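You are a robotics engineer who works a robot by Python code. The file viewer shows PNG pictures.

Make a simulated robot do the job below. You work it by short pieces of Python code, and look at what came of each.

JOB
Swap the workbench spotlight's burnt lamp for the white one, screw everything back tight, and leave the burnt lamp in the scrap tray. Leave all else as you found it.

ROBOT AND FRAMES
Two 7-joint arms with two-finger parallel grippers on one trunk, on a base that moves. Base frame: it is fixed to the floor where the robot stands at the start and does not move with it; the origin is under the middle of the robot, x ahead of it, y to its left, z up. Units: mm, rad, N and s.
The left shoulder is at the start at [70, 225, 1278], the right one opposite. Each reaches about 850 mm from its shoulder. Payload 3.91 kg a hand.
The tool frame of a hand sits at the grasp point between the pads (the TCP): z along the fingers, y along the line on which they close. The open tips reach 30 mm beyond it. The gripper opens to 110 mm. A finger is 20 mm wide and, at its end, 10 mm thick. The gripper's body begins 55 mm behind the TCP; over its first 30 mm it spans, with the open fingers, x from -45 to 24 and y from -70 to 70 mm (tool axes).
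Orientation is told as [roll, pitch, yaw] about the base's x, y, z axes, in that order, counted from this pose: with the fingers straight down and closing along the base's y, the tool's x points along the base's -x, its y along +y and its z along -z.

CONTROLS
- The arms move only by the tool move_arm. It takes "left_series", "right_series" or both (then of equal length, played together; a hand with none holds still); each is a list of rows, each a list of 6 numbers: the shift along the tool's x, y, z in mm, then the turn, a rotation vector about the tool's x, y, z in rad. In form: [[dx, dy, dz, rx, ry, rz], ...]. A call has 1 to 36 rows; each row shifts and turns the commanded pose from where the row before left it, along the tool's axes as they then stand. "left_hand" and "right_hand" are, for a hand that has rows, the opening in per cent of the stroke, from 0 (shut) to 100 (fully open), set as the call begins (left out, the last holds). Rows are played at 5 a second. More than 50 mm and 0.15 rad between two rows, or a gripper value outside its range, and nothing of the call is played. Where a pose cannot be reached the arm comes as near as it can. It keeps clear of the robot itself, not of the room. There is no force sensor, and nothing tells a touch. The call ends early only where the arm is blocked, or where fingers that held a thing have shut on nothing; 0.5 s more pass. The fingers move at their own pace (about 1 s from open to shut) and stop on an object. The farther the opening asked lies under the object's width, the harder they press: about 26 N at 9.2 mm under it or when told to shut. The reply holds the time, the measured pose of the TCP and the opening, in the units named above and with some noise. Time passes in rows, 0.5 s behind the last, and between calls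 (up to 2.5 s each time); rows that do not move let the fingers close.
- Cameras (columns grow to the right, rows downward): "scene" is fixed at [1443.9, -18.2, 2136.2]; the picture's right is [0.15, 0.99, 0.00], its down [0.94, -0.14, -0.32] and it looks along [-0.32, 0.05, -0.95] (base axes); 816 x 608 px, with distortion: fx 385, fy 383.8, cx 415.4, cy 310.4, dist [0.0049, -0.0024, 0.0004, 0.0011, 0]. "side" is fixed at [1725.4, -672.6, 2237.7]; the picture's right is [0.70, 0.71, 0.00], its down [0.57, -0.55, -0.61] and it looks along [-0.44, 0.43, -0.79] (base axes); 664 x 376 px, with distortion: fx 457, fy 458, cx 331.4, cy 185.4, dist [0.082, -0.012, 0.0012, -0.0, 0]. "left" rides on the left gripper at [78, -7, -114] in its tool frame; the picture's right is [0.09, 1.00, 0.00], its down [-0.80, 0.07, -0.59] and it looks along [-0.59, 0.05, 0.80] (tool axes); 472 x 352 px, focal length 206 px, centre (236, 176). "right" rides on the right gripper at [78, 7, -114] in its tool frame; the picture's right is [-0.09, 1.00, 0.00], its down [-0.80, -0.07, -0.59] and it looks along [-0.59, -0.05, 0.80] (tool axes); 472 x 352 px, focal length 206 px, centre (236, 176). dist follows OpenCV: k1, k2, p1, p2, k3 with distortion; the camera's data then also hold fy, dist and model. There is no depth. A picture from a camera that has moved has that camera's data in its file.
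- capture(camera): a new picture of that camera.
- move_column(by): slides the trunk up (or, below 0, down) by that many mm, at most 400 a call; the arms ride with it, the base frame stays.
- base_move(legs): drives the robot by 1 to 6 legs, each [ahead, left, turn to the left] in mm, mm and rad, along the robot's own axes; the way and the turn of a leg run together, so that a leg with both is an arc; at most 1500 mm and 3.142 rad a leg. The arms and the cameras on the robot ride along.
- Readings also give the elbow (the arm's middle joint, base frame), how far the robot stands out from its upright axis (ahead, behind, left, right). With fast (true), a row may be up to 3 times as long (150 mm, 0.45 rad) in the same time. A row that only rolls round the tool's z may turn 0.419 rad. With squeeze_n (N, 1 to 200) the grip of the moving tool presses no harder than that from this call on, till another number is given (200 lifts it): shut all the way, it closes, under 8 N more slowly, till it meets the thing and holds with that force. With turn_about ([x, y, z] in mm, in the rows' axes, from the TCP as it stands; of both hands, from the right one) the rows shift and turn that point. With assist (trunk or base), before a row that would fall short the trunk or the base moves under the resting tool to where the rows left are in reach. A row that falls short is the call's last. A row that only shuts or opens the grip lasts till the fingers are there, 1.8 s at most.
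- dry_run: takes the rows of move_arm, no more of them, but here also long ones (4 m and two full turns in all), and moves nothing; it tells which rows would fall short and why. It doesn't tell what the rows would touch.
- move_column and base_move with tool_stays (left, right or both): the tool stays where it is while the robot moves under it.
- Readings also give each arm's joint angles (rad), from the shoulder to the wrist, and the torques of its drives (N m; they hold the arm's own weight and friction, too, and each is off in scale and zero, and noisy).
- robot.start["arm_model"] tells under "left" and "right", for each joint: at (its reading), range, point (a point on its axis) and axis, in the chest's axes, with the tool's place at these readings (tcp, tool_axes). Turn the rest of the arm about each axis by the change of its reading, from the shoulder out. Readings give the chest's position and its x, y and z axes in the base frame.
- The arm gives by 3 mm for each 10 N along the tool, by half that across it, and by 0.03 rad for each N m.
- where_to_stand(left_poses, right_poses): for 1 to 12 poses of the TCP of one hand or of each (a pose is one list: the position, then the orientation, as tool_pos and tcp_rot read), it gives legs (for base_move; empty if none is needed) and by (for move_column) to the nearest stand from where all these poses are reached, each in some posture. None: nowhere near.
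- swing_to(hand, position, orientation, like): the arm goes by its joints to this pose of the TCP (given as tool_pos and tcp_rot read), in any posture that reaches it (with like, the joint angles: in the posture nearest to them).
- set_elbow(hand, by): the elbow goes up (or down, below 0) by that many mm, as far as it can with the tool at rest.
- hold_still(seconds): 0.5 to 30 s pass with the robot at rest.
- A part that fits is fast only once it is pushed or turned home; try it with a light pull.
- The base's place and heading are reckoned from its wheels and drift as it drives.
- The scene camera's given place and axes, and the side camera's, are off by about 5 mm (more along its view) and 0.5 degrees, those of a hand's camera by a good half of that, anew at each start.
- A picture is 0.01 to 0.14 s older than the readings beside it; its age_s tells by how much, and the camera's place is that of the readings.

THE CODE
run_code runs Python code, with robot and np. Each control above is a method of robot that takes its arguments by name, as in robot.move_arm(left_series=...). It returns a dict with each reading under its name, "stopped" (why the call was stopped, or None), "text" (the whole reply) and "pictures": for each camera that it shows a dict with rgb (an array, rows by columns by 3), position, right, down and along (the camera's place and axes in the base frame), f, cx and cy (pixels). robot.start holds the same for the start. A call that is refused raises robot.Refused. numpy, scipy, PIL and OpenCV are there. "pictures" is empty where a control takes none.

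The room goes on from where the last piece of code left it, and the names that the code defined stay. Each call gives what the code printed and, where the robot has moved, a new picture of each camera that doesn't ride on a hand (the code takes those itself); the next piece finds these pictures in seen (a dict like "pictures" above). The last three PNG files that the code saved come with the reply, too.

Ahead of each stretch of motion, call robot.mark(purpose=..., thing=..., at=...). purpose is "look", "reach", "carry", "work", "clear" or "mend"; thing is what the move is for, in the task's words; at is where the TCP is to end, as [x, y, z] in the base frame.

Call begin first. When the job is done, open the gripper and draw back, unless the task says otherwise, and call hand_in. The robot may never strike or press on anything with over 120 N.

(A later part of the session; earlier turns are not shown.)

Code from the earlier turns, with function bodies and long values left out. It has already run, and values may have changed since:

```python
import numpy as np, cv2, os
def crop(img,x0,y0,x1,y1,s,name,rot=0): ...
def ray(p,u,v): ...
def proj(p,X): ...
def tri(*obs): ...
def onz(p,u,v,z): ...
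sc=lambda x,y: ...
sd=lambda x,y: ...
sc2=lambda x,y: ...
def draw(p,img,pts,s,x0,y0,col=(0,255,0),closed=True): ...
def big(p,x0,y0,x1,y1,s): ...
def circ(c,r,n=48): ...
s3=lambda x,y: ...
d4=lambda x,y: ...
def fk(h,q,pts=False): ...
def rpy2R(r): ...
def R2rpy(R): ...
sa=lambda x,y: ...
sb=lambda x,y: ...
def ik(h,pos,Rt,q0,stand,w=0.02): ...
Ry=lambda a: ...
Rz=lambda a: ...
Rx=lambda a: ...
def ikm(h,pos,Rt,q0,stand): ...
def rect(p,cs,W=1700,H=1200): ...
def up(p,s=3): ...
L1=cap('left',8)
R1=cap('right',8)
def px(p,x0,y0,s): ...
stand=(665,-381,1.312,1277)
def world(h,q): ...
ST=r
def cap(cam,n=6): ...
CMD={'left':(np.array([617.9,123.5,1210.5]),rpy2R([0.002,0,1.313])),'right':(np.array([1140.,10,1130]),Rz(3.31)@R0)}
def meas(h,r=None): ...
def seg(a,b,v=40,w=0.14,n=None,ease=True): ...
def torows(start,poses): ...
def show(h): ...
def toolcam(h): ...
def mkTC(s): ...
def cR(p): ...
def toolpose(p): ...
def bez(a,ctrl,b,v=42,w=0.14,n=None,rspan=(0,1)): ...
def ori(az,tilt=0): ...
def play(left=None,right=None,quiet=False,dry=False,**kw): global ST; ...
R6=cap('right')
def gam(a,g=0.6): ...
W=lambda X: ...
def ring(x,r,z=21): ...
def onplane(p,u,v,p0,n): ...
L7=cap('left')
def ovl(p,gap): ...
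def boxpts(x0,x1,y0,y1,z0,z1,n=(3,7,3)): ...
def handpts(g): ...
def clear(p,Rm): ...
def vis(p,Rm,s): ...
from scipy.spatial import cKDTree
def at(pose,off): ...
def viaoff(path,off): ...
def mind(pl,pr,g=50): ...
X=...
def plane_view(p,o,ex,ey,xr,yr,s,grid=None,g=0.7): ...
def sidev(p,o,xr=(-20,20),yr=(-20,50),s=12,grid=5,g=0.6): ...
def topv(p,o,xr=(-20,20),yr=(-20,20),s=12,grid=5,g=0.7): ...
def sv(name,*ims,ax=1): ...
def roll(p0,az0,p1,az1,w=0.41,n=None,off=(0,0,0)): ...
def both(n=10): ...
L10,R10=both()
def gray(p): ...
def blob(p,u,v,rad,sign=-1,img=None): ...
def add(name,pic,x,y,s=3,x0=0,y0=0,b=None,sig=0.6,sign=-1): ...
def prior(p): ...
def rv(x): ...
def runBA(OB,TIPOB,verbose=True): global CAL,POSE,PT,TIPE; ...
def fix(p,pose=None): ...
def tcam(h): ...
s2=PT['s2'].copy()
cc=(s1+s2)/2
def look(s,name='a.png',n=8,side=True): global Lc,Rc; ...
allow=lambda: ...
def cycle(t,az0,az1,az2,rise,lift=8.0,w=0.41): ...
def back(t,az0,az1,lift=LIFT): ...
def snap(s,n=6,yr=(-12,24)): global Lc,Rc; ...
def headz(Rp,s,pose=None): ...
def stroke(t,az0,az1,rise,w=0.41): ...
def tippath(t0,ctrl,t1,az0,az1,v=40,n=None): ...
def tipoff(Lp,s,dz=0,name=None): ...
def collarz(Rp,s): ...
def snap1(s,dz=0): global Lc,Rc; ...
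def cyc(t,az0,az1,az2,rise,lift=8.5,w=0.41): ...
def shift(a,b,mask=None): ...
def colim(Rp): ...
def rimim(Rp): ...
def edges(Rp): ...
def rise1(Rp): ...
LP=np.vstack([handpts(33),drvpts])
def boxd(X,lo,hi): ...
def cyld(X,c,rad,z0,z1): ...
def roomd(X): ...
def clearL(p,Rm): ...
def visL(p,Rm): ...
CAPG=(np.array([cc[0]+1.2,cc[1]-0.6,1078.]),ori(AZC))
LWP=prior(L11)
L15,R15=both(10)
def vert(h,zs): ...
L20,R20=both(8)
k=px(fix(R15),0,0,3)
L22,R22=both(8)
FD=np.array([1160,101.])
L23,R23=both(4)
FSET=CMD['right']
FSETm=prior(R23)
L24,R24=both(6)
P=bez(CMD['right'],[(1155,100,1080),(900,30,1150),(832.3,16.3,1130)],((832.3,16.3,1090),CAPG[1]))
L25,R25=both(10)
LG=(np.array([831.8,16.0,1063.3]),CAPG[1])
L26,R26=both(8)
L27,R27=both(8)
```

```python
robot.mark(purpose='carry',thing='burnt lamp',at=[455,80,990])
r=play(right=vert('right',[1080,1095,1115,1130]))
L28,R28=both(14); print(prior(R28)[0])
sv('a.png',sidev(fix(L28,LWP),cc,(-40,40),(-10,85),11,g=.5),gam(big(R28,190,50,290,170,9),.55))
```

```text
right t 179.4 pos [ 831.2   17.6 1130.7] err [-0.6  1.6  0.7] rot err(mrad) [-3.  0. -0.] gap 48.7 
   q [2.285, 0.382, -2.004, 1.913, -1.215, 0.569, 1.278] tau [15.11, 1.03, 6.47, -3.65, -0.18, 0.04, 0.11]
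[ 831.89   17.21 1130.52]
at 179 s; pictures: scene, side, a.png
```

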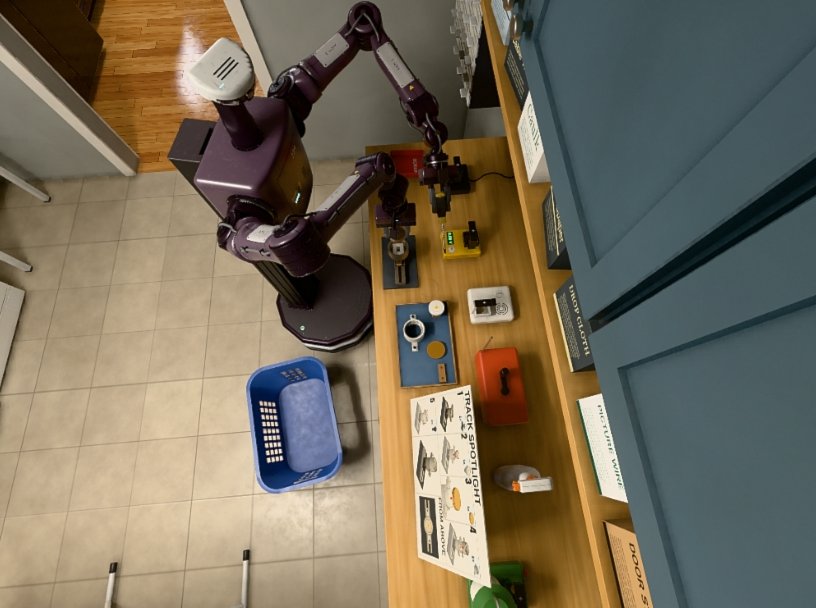

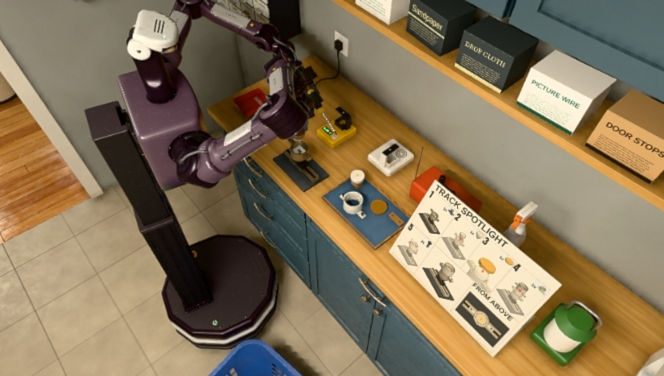

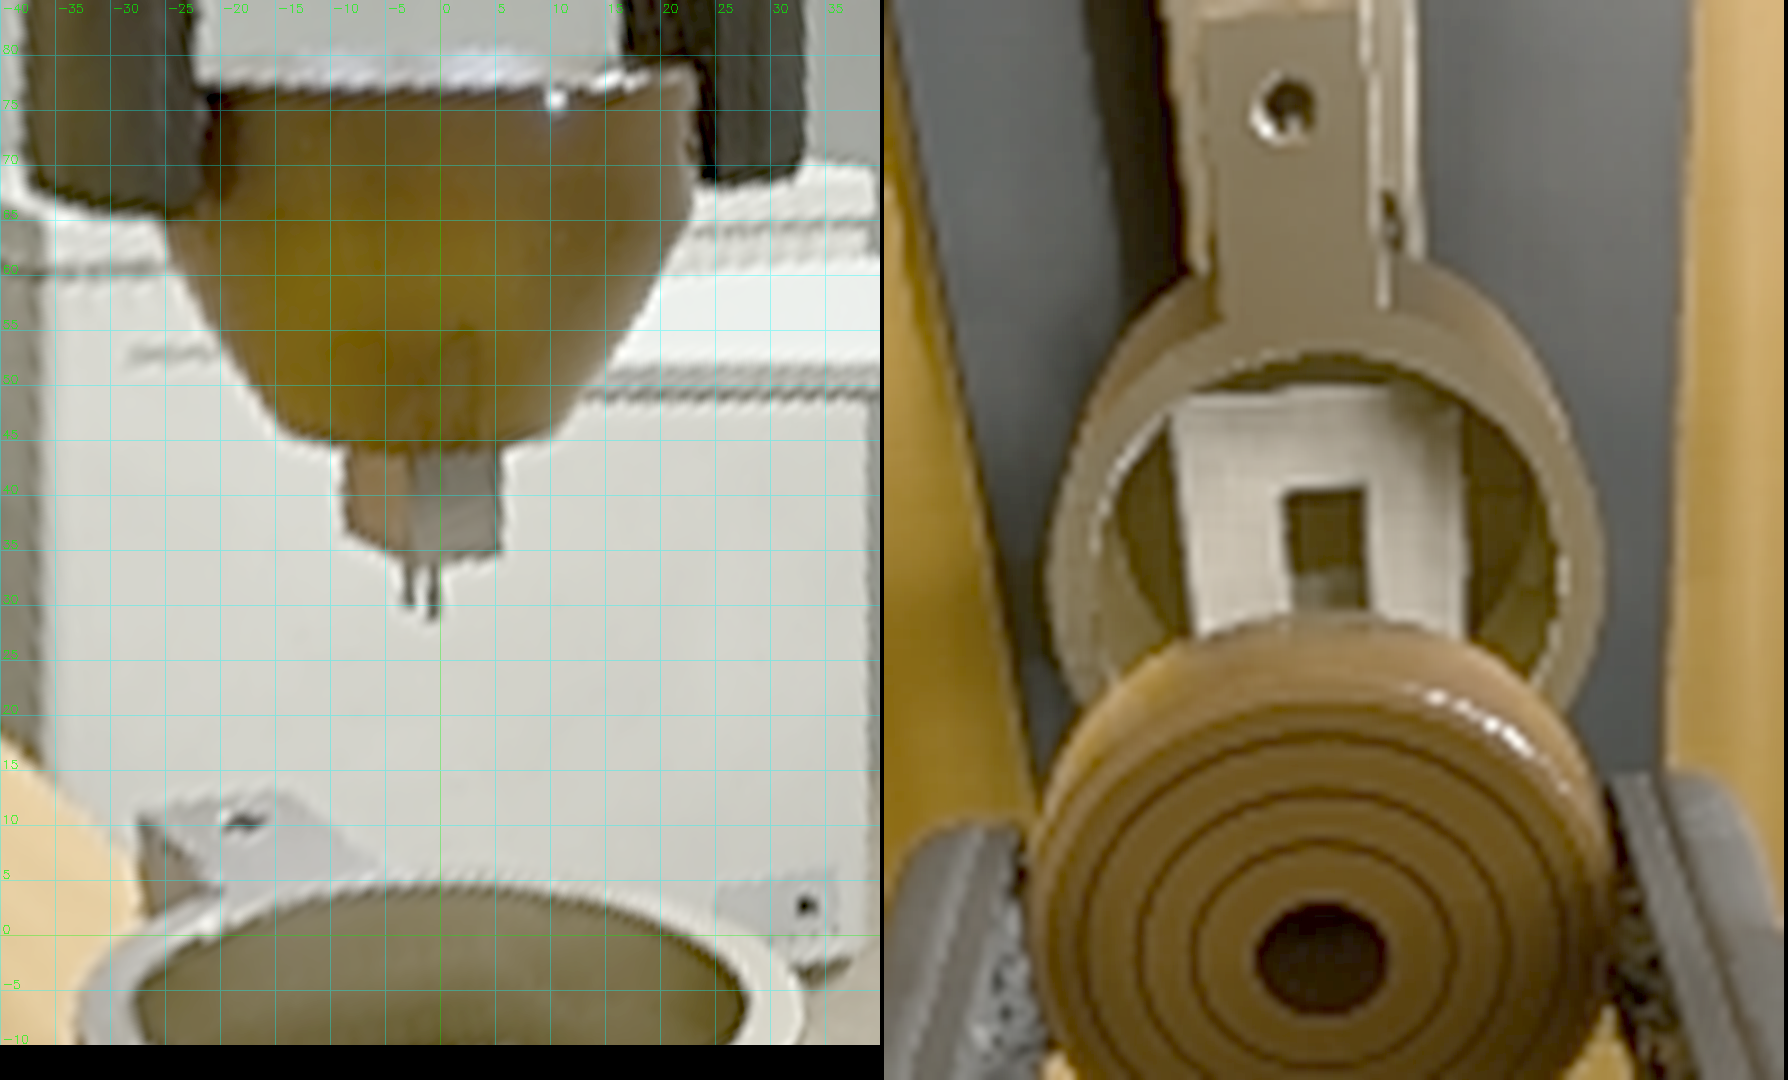

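```python
f1=px(fix(L1,POSE['L1']),0,0,3); f6=px(fix(R6,POSE['R6']),0,0,3)
print('near-back',tri(f1(938,243),f6(640,258))); print('far-back',tri(f1(1132,225),f6(668,322)))
for z in(942,):
    print([onz(*o,z).round() for o in(f1(938,243),f1(1132,225),f1(968,0),f1(1195,0),f6(802,300),f6(798,238))])
def armpts(h,q):
    p,Rt,pts=world(h,q); return np.vstack([np.linspace(pts[i],pts[j],12) for i,j in((1,3),(3,4),(4,5),(5,6))])
def simpath(h,P,other=None):
    q=np.array(ST[h+'_joint angles']); o='left' if h=='right' else 'right'
    OA=armpts(o,np.array(ST[o+'_joint angles'])); OH=(LP if o=='left' else handpts(60))@CMD[o][1].T+CMD[o][0]; out=[]
    for p,Rm in P:
        q,e,_,_=ik(h,p,Rm,q,stand,0.005); A=armpts(h,q); H=handpts(60)@Rm.T+p
        d=min(cKDTree(OA).query(A)[0].min()-110,cKDTree(OA).query(H)[0].min()-55,cKDTree(OH).query(A)[0].min()-55,cKDTree(OH).query(H)[0].min())
        out.append((round(d),round(e)))
    print(out,q)
LAMPC=np.array([0,0,27.])
for az,tl in[(2.3,0.8),(2.45,0.8),(2.3,0.9)]:
    Rm=ori(az,tl); print(az,tl,ikm('right',np.array([447,88,960])-Rm@LAMPC,Rm,np.array(ST['right_joint angles']),stand))
```

```text
near-back (array([486.57, 143.42, 933.31]), array([1.83, 1.83]))
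far-back (array([378.84, 155.68, 936.37]), array([1.99, 1.99]))
[array([490., 143., 942.]), array([382., 152., 942.]), array([480.,  36., 942.]), array([374.,  55., 942.]), array([378.,  23., 942.]), array([476.,  11., 942.])]
2.3 0.8 (array([ 0.9 , -0.2 , -1.39,  1.43, -0.64, -0.9 ,  1.36]), np.float64(0.21))
2.45 0.8 (array([ 1.01, -0.16, -1.45,  1.42, -0.7 , -0.69,  1.39]), np.float64(0.24))
2.3 0.9 (array([ 0.86, -0.13, -1.46,  1.5 , -0.4 , -0.88,  1.2 ]), np.float64(0.27))
at 179 s; pictures: none, as the robot has not moved
```

```python
Rs=ori(2.35,0.92); lamp_pts=np.vstack([circ([0,0,z],r_,13) for z,r_ in((17,25),(30,25),(52,12.5),(62,8),(68,2.6))])
ps=np.array([439,68,0.])-Rs@LAMPC; ps[2]=921.0-(lamp_pts@Rs.T)[:,2].min(); print(ps)
SC=(ps,Rs); SCu=(ps+[0,0,30],Rs)
P=bez(CMD['right'],[(790,0,1150),(600,-10,1090),ps+[25,-15,90]],SCu,rspan=(0.05,0.9))
print([p[0].round().tolist() for p in P])
simpath('right',P+[SC])
print([round(min(cyld(X:=np.vstack([handpts(50),lamp_pts])@p[1].T+p[0],cc,34,950,1028),boxd(X,(770,5,1010),(895,28,1028)))) for p in P],[round(boxd(np.vstack([handpts(50),lamp_pts])@p[1].T+p[0],(310,-110,0),(2000,560,917))) for p in P+[SC]])
play(right=P+[SC],dry=True)
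```

```text
[454.1   52.72 964.93]
[[813.0, 11.0, 1134.0], [787.0, 8.0, 1132.0], [757.0, 5.0, 1128.0], [722.0, 4.0, 1121.0], [685.0, 5.0, 1111.0], [647.0, 8.0, 1101.0], [609.0, 12.0, 1088.0], [572.0, 17.0, 1075.0], [538.0, 24.0, 1060.0], [507.0, 32.0, 1045.0], [482.0, 40.0, 1028.0], [464.0, 48.0, 1011.0], [454.0, 53.0, 995.0]]
[(69, 0), (52, 0), (34, 0), (25, 0), (22, 0), (19, 0), (27, 0), (37, 0), (53, 0), (62, 0), (73, 0), (79, 0), (86, 0), (87, 0)] [ 1.57 -0.33 -2.06  1.52 -0.36 -0.6   2.16]
[38, 36, 38, 61, 85, 116, 115, 115, 132, 154, 165, 169, 169] [149, 147, 143, 137, 129, 121, 112, 102, 92, 80, 67, 50, 34, 4]
14 every row is in reach
at 179 s; pictures: scene, side
```

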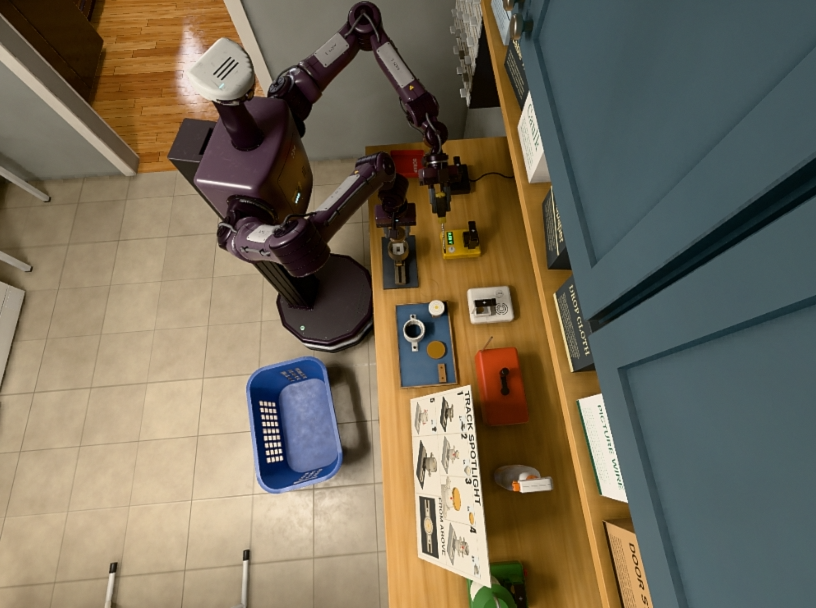

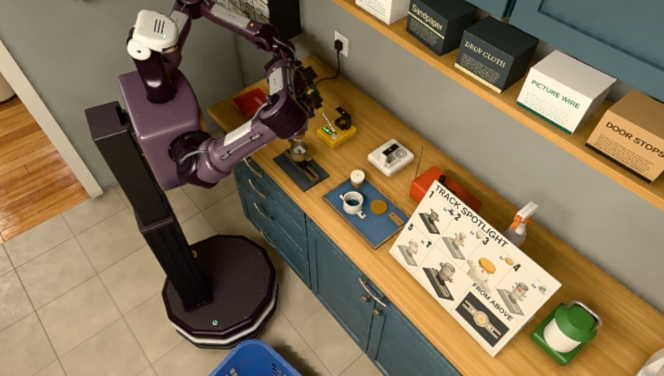

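```python
P=bez(CMD['right'],[(790,-35,1150),(600,-45,1080),ps+[25,-20,90]],SCu,rspan=(0.05,0.9))
simpath('right',P)
print([round(min(cyld(X:=np.vstack([handpts(50),lamp_pts])@p[1].T+p[0],cc,34,950,1028),boxd(X,(770,5,1010),(895,28,1028)))) for p in P])
SCP=P
t=robot.dry_run(right_series=torows(CMD['right'],P))['text']; print(t)
if 'every row' in t:
    r=play(right=P)
    L29,R29=both(8); f=fix(R29); a=up(R29,2)
    for z in (920,938): draw(f,a,[(489,143,z),(380,154,z),(370,23,z),(478,11,z)],2,0,0)
    D=cap('side',4); S=cap('scene',4)
    sv('a.png',a,big(S,370,120,450,200,8))
```

```text
[(74, 0), (63, 0), (52, 0), (49, 0), (47, 0), (43, 0), (48, 0), (56, 0), (67, 0), (72, 0), (77, 0), (81, 0), (86, 0)] [ 1.63 -0.31 -1.99  1.57 -0.44 -0.58  2.21]
[37, 37, 38, 59, 82, 114, 125, 124, 138, 157, 167, 170, 169]
every row is in reach
right t 183.0 pos [452.6  53.1 995.6] err [-1.5   0.38  0.67] rot err(mrad) [-2.  0.  3.] gap 48.7 
   q [1.583, -0.269, -1.948, 1.587, -0.457, -0.616, 2.143] tau [13.57, -0.08, 8.17, -0.12, 1.43, -0.35, 0.04]
at 183 s; pictures: scene, side, a.png
```

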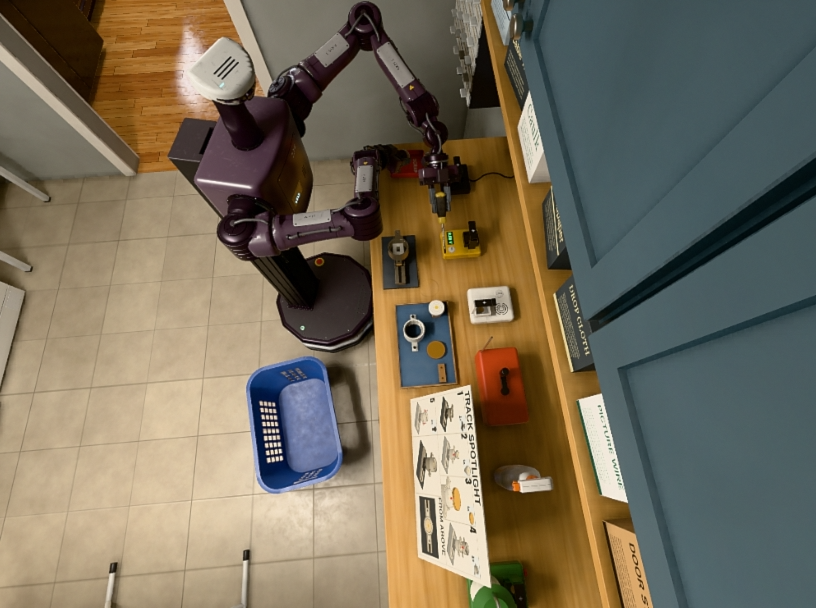

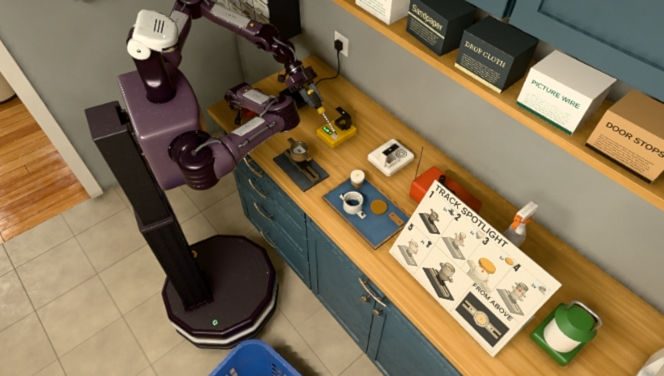

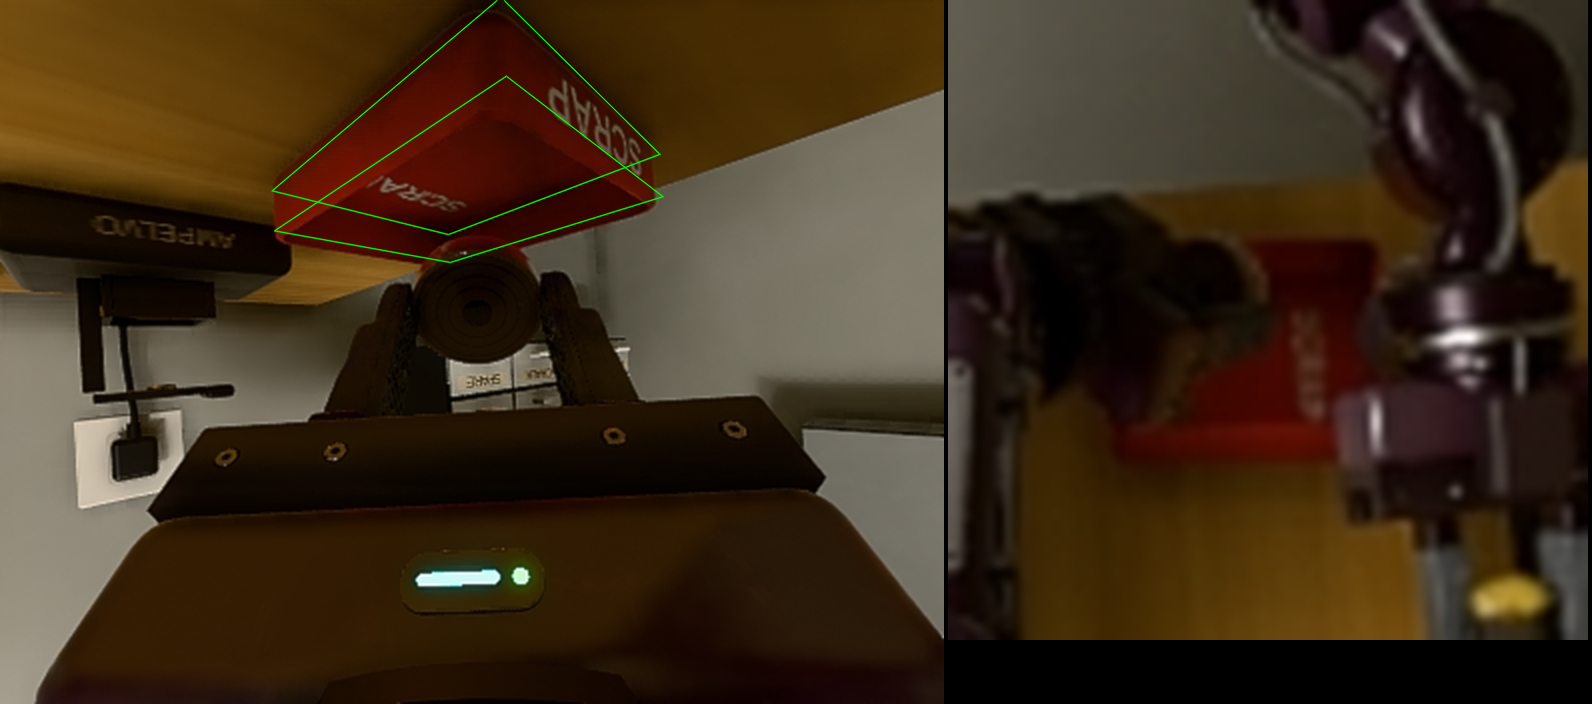

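```python
ps2=ps+[-3,4,-0.8]
r=play(right=[(ps2+[0,0,dz],Rs) for dz in(19,9,3,0)])
robot.mark(purpose='clear',thing='burnt lamp',at=[float(x) for x in SCP[-2][0]])
r=play(right=[(ps2,Rs)]*4+[(ps2+[2,-2,14],Rs),SCP[-1],SCP[-2]],right_hand=60)
L30,R30=both(6); D=cap('side',4); S=cap('scene',4)
sv('a.png',gam(big(R30,110,0,360,200,4),.6),gam(big(S,370,120,450,200,8),.7))
```

```text
right t 184.1 pos [450.4  58.1 964.3] err [-0.7   1.38  0.17] rot err(mrad) [-0.  2.  1.] gap 48.7 
   q [1.429, -0.251, -1.957, 1.511, -0.377, -0.644, 1.962] tau [12.44, -1.77, 7.54, 1.71, 1.22, -0.12, 0.05]
right t 186.4 pos [ 465.8   47.4 1009.7] err [ 1.78  1.89 -1.28] rot err(mrad) [1. 3. 3.] gap 66.7 
   q [1.492, -0.178, -1.838, 1.656, -0.524, -0.679, 2.033] tau [13.04, -1.38, 8.49, 0.94, 1.43, -0.24, 0.02]
at 186 s; pictures: scene, side, a.png
```

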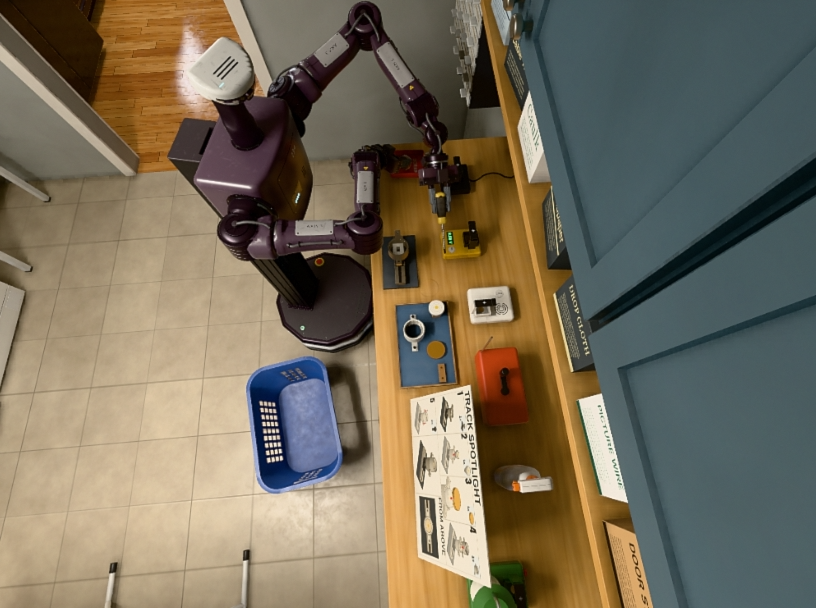

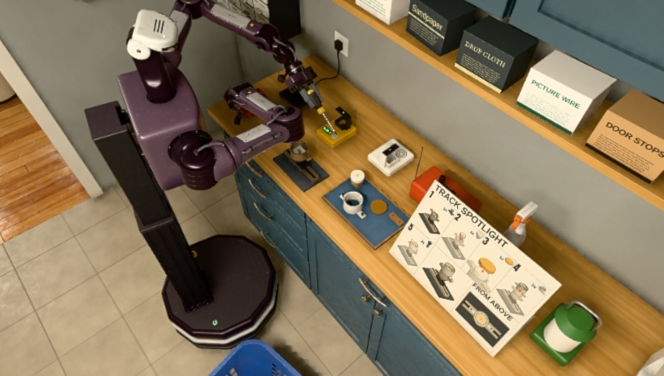

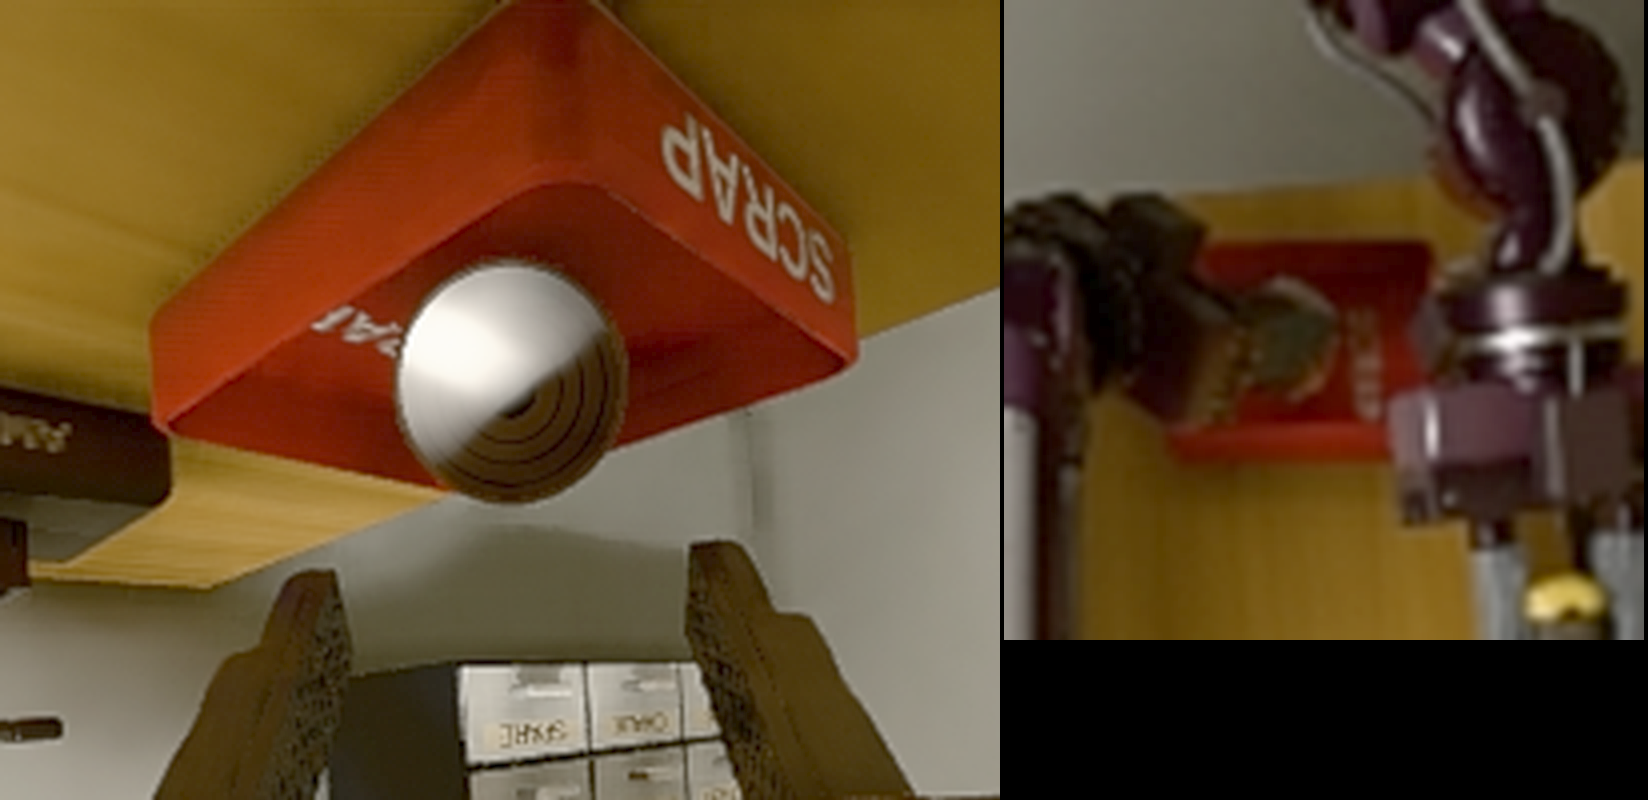

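```python
robot.mark(purpose='reach',thing='white lamp',at=[1031,117,991])
MID=(np.array([840,16,1115.]),CAPG[1])
P=bez(CMD['right'],[(490,20,1060),(600,-45,1080),(790,-35,1130)],MID,rspan=(0.1,0.95))
simpath('right',P)
print([round(min(cyld(X:=handpts(67)@p[1].T+p[0],cc,34,950,1028),boxd(X,(770,5,1010),(895,28,1028)))) for p in P])
r=play(right=P)
L31,R31=both(10)
P=bez(CMD['right'],[(930,50,1115),(1031,117,1090)],((1031.5,117.4,1025),CAPG[1]))
simpath('right',P)
r=play(right=P)
L32,R32=both(10)
WL=np.array([1031.5,117.4,975])
sv('a.png',topv(fix(R31),[cc[0],cc[1],1012],(-25,25),(-25,25),16),topv(fix(R32),WL,(-35,45),(-35,35),11))
sv('b.png',topv(fix(R1,POSE['R1']),PT['lampa']*[1,1,0]+[0,0,940],(-35,35),(-35,35),8),topv(fix(L10,POSE['L10']),WL*[1,1,0]+[0,0,940],(-35,35),(-35,35),8),topv(fix(L7,POSE['L7']),WL*[1,1,0]+[0,0,940],(-35,35),(-35,35),8))
```

```text
[(80, 0), (78, 0), (79, 0), (68, 0), (58, 0), (51, 0), (47, 0), (49, 0), (52, 0), (58, 0), (69, 0), (77, 0), (83, 0)] [ 2.02  0.45 -1.77  1.87 -1.46  0.39  1.19]
[170, 161, 152, 136, 124, 122, 101, 73, 56, 56, 58, 59, 57]
right t 189.7 pos [ 839.5   15.3 1114.5] err [-0.5 -0.7 -0.5] rot err(mrad) [-1.  0. -3.] gap 66.7 
   q [2.229, 0.417, -1.991, 1.929, -1.236, 0.51, 1.267] tau [14.45, 0.54, 6.39, -3.37, -0.19, -0.08, 0.09]
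[(93, 0), (99, 0), (96, 0), (100, 0), (115, 0), (133, 0), (137, 0), (130, 0)] [ 2.02  0.46 -2.35  1.37 -1.09  0.51  0.67]
right t 191.7 pos [1030.3  116.4 1024.2] err [-1.2 -1.  -0.8] rot err(mrad) [-1.  0. -3.] gap 66.7 
   q [1.986, 0.515, -2.25, 1.379, -1.176, 0.438, 0.623] tau [19.63, -0.81, 5.82, -2.28, -0.11, 0.04, 0.02]
at 192 s; pictures: scene, side, a.png, b.png
```

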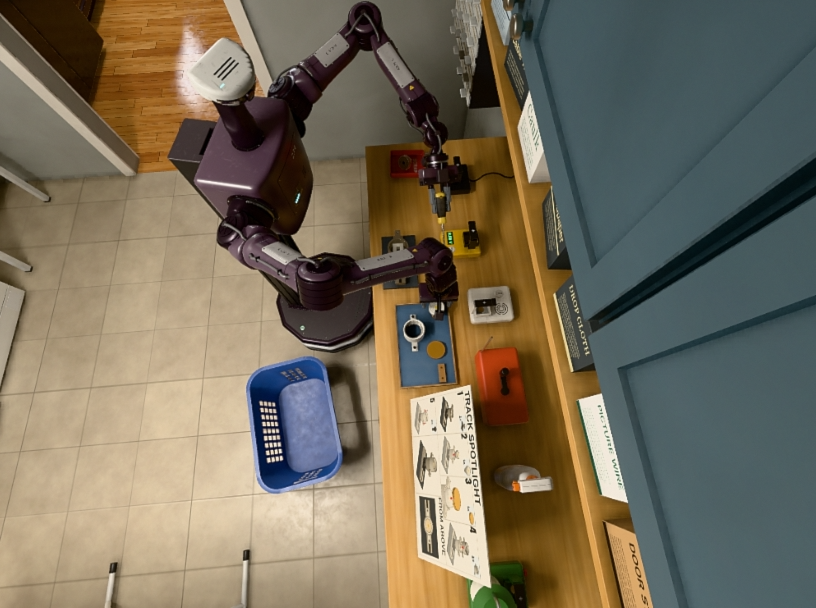

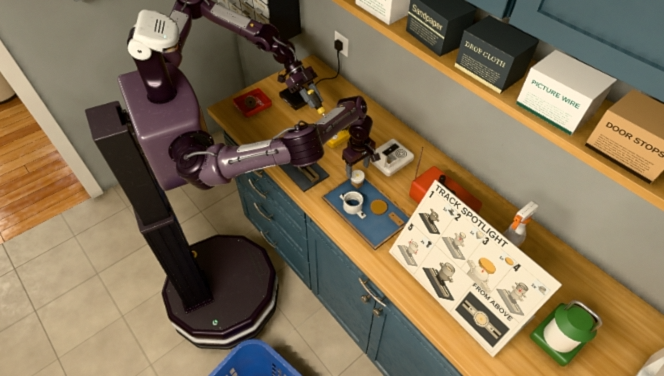

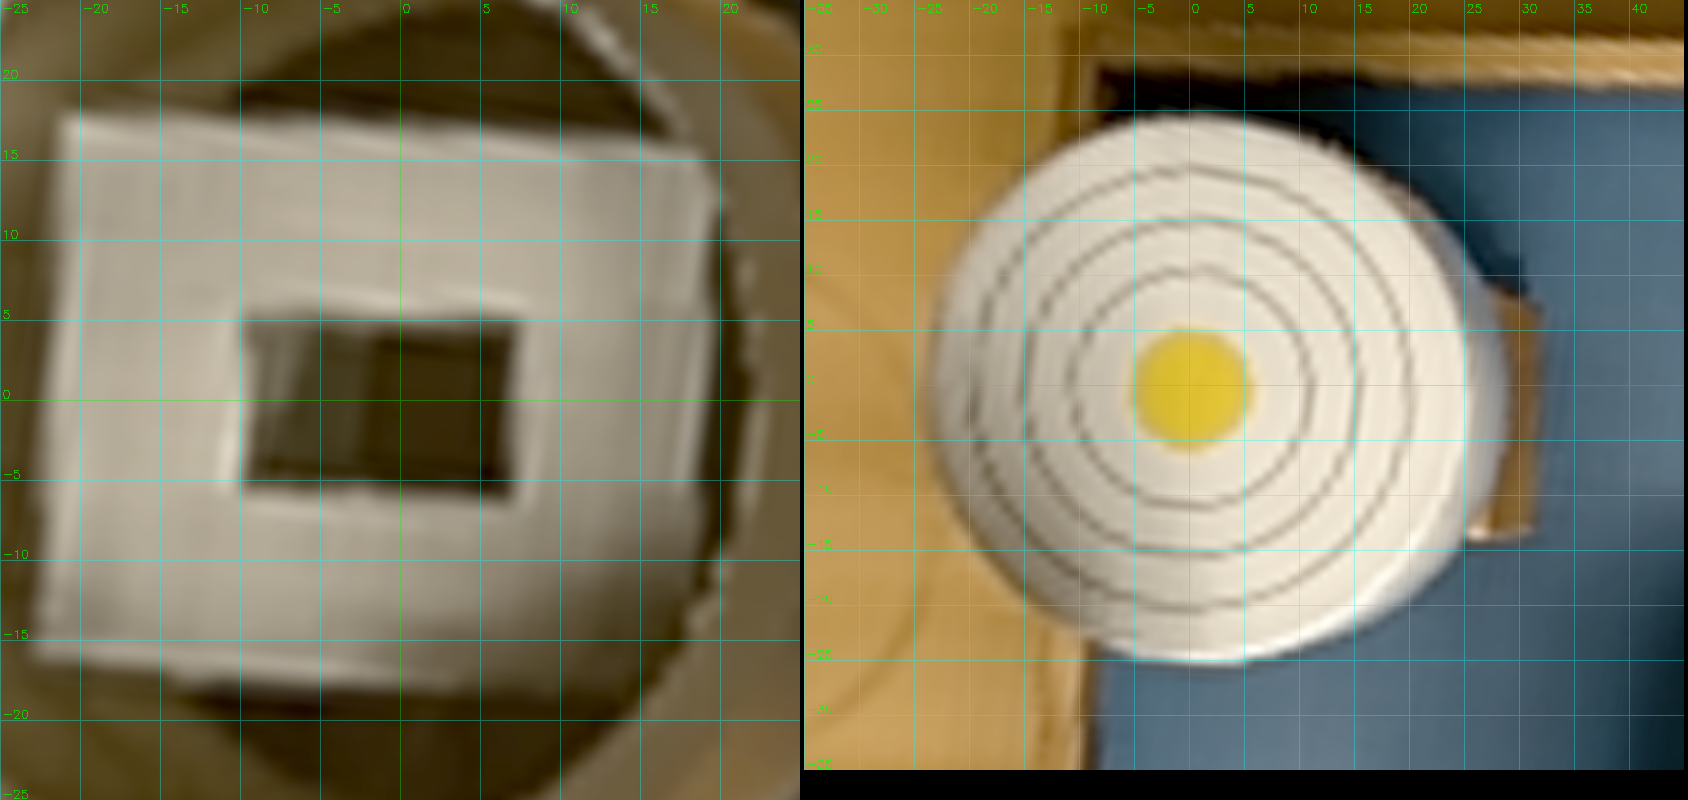

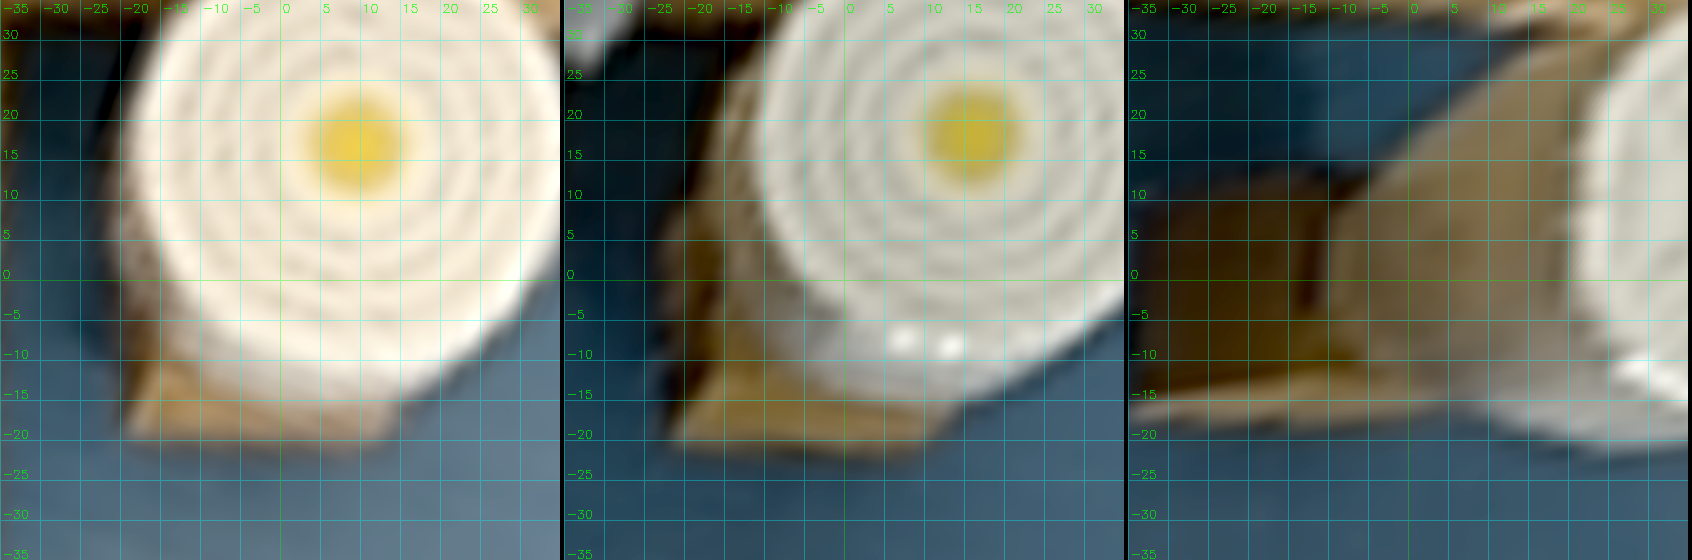

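```python
WG=(np.array([1032.2,117.4,992.]),ori(3.10))
r=play(right=seg(CMD['right'],WG,n=3))
r=play(right=[WG],right_hand=0,squeeze_n=22)
L33,R33=both(8); print(prior(R33)[0])
robot.mark(purpose='carry',thing='white lamp',at=[832,16,1063])
r=play(right=vert('right',[995,1000,1008,1020]))
L34,R34=both(8); print(prior(R34)[0])
dotb=blob(R26,238.3,156,11); print('burnt',dotb,blob(R28,238.3,156,11))
for p in(R33,R34): print('white',blob(p,238.3,156,11,-1,p['rgb'][...,2].astype(np.float32)))
sv('a.png',big(R34,160,60,320,210,5),gam(big(L34,170,55,240,125,10),.7))
```

```text
right t 193.3 pos [1032.4  118.9  991.2] err [ 0.2  1.5 -0.8] rot err(mrad) [-4.  2. -3.] gap 66.7 
   q [1.887, 0.524, -2.199, 1.342, -1.169, 0.367, 0.593] tau [20.48, -0.53, 6.96, -2.03, -0.16, -0.03, 0.06]
right t 194.7 pos [1032.5  118.9  991.2] err [ 0.3  1.5 -0.8] rot err(mrad) [-4.  2. -3.] gap 48.4 
   q [1.885, 0.524, -2.199, 1.342, -1.171, 0.365, 0.593] tau [19.44, -1.23, 5.83, -2.92, -0.18, 0.1, -0.01]
[1032.59  118.74  990.82]
right t 195.8 pos [1032.5  116.3 1019.9] err [ 0.3 -1.1 -0.1] rot err(mrad) [-4.  2. -3.] gap 48.4 
   q [1.937, 0.532, -2.182, 1.356, -1.223, 0.393, 0.583] tau [19.33, -1.48, 6.02, -2.78, -0.14, 0.11, 0.01]
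[1031.95  116.75 1019.44]
burnt (np.float64(238.2083550081062), np.float64(156.12900767982495)) (np.float64(238.25517688092617), np.float64(156.13018803346628))
white (np.float64(238.6209690189593), np.float64(158.46552735443555))
white (np.float64(238.61515091590928), np.float64(158.44245232580096))
at 196 s; pictures: scene, side, a.png
```

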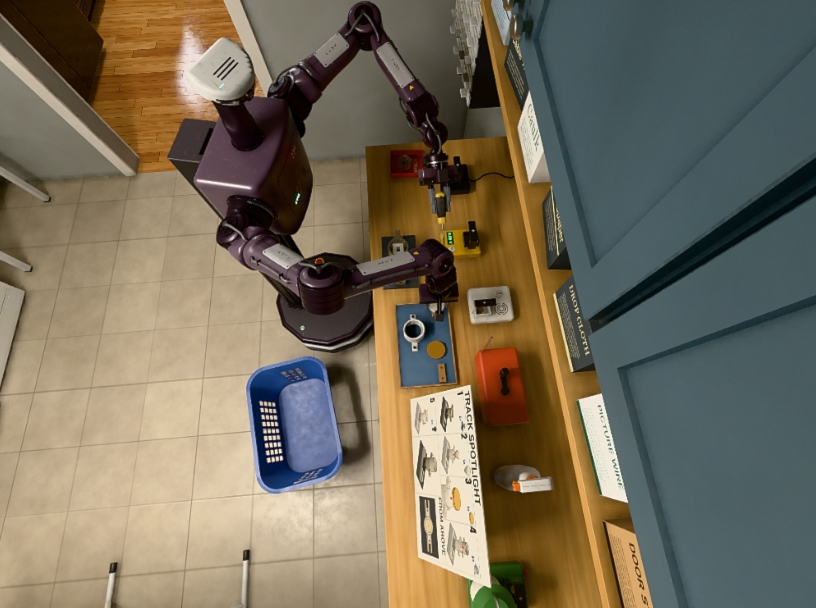

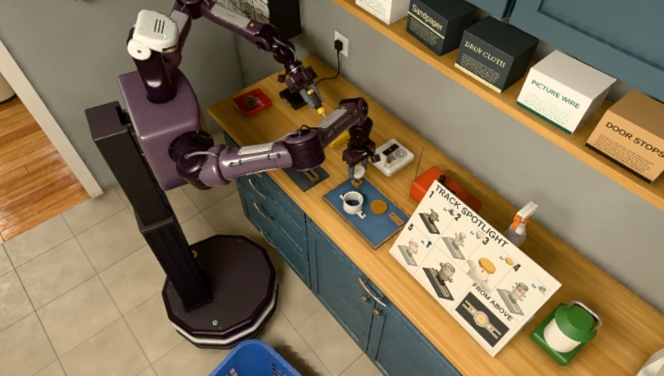

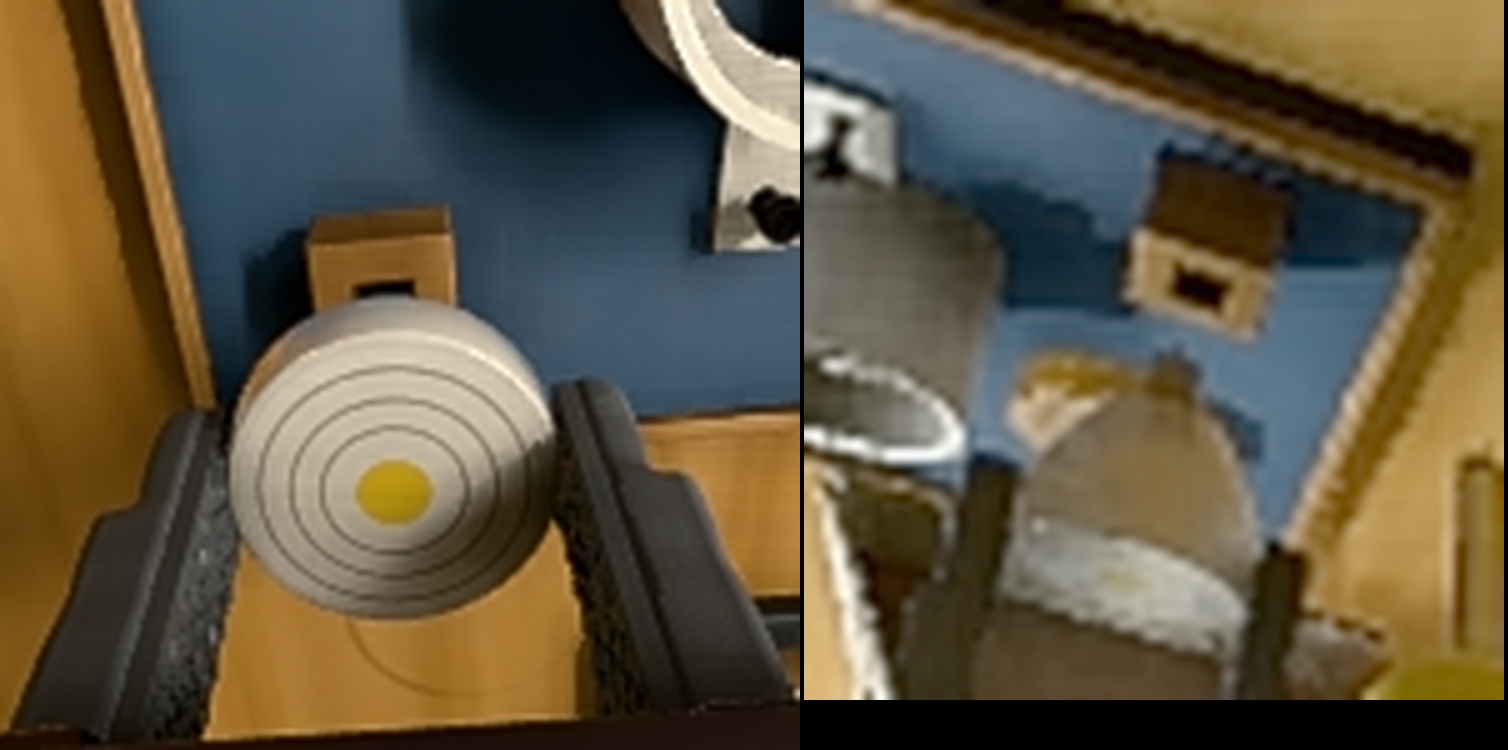

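```python
P=bez(CMD['right'],[(1030,116,1100),(900,30,1160),(833,16.3,1150)],((833,16.3,1112),CAPG[1]))
print([round(min(cyld(X:=np.vstack([handpts(50),lamp_pts])@p[1].T+p[0],cc,34,950,1028),boxd(X,(770,5,1010),(895,28,1028)))) for p in P])
simpath('right',P)
r=play(right=P)
L35,R35=both(14); print(prior(R35)[0])
sv('a.png',sidev(fix(L35,LWP),cc,(-36,36),(-20,68),11,g=.5),sidev(fix(L28,LWP),cc+[0,0,18.5],(-36,36),(-20,68),11,g=.5))
sv('b.png',gam(big(R35,190,40,290,190,6),.6))
```

```text
[127, 117, 98, 79, 55, 42, 43, 34, 16]
[(135, 0), (136, 0), (122, 0), (111, 0), (109, 0), (110, 0), (101, 0), (90, 0), (76, 0)] [ 2.1   0.41 -1.86  1.88 -1.36  0.44  1.23]
right t 198.2 pos [ 832.3   15.9 1112.5] err [-0.7 -0.4  0.5] rot err(mrad) [-1. -3. -3.] gap 48.4 
   q [2.241, 0.386, -2.002, 1.923, -1.211, 0.52, 1.292] tau [15.29, 1.6, 6.55, -3.5, -0.18, 0.04, -0.01]
[ 832.17   15.43 1112.27]
at 198 s; pictures: scene, side, a.png, b.png
```

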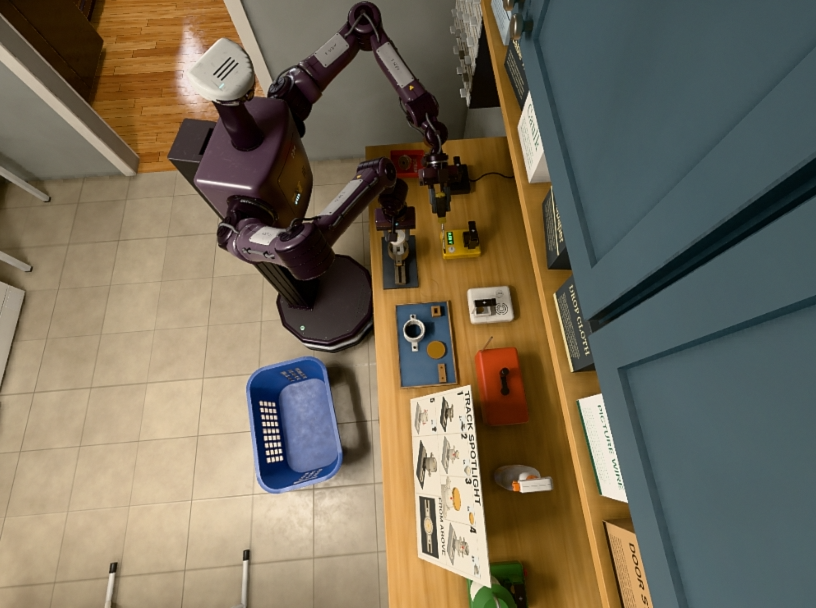

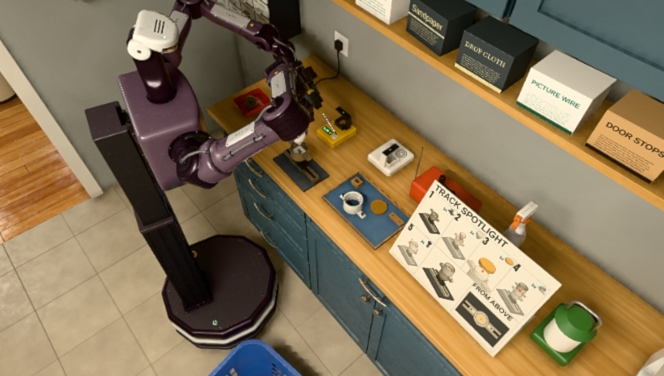

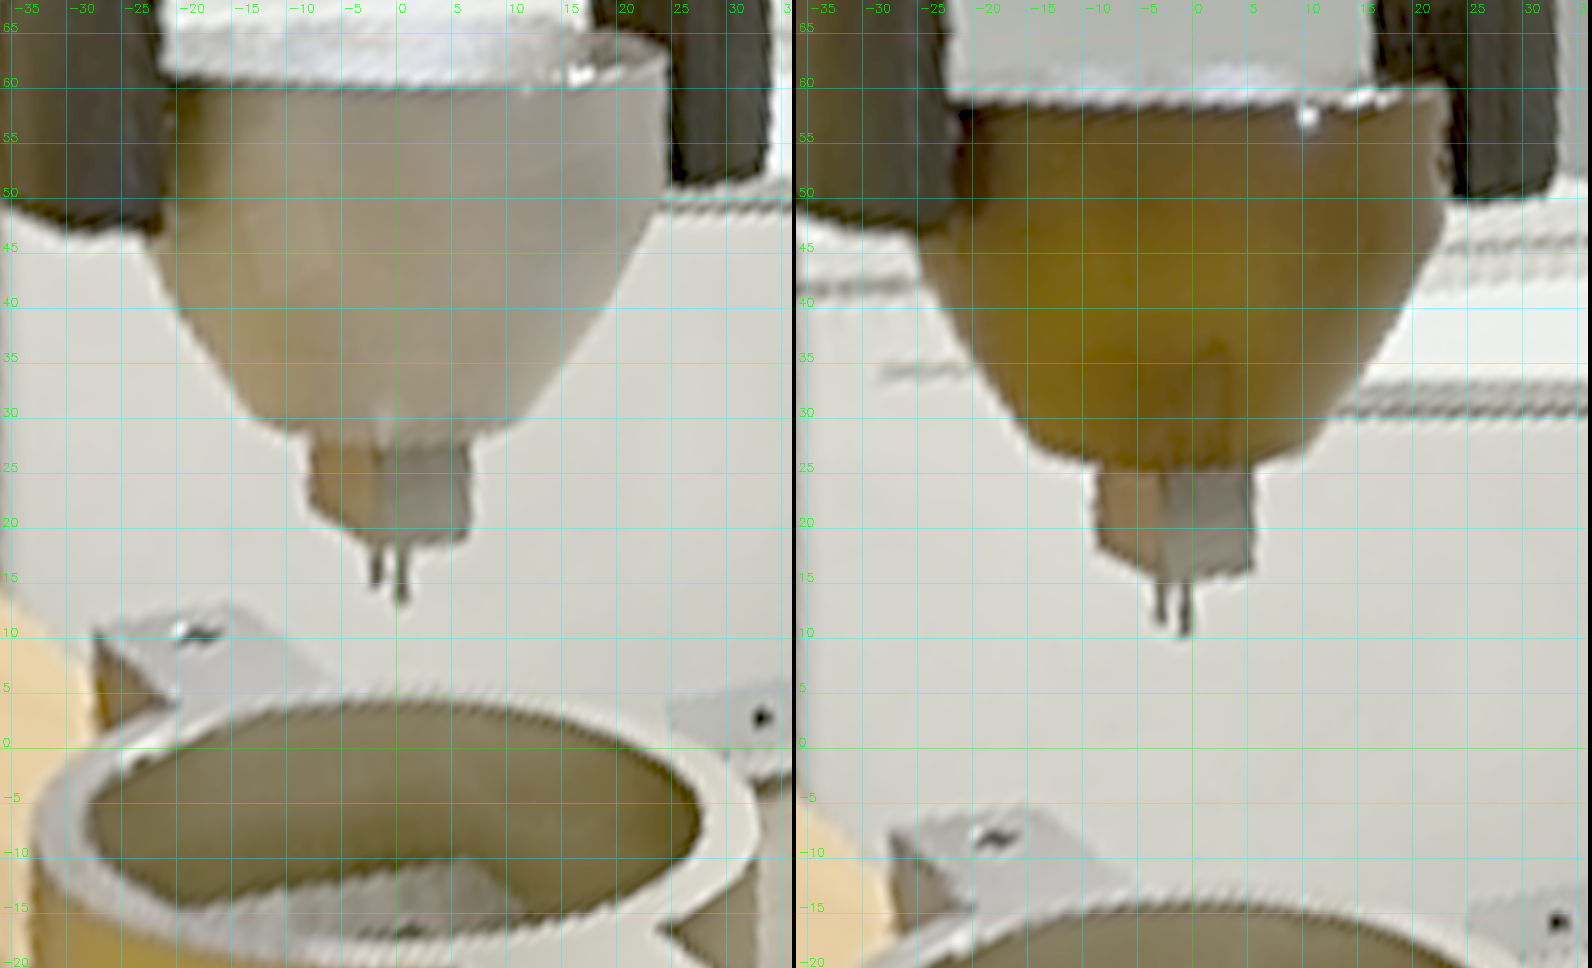

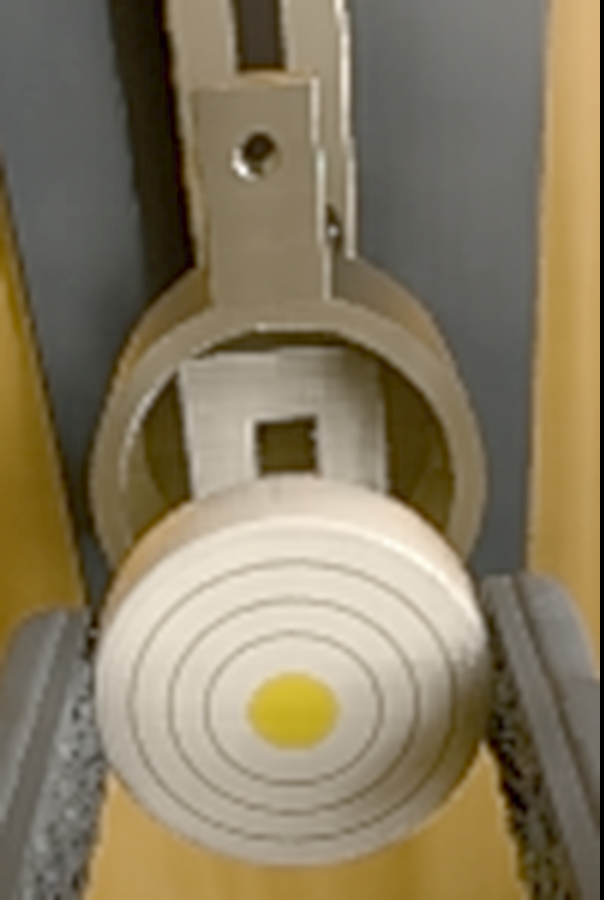

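```python
H2=np.array([s2[0],s2[1],1028.])
def earim(p,pose=None): return topv(fix(p,pose),H2,(-17,12),(-12,12),8,None,0.7)
def relpose(p,ref=None):
    ref=ref or R25
    d=shift(earim(ref),earim(p))/8
    return prior(p)[0]-np.r_[d,0]
for n_,p in[('fil',R20),('R25',R25),('seated',R26),('R27',R27),('R28',R28),('now',R35)]: print(n_,relpose(p),prior(p)[0])
TG=relpose(R26)+[0.8,0,-2]; print(TG)
e=TG-relpose(R35); p1=CMD['right'][0]+[e[0],e[1],0]
r=play(right=[(np.array([p1[0],p1[1],z]),CAPG[1]) for z in(1100,1088,1079,1075)])
L36,R36=both(8); print(relpose(R36)-TG)
sv('a.png',sidev(fix(L36,LWP),cc,(-40,40),(-20,40),10,g=.5))
```

```text
fil [ 833.18   16.01 1069.88] [ 833.19   16.73 1069.88]
R25 [ 833.03   15.46 1090.45] [ 833.03   15.46 1090.45]
seated [ 831.15   15.54 1063.88] [ 831.47   16.69 1063.88]
R27 [ 831.75   15.98 1071.18] [ 832.31   15.89 1071.18]
R28 [ 831.94   15.92 1130.52] [ 831.89   17.21 1130.52]
now [ 832.18   14.82 1112.27] [ 832.17   15.43 1112.27]
[ 831.95   15.54 1061.88]
right t 199.4 pos [ 832.1   16.5 1073.9] err [-0.66 -0.51 -1.1 ] rot err(mrad) [-3. -3. -3.] gap 48.4 
   q [2.159, 0.375, -2.033, 1.929, -1.168, 0.428, 1.307] tau [15.62, 1.27, 6.71, -3.34, -0.04, -0.01, 0.05]
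[-0.12  0.55 11.69]
at 199 s; pictures: scene, side, a.png
```

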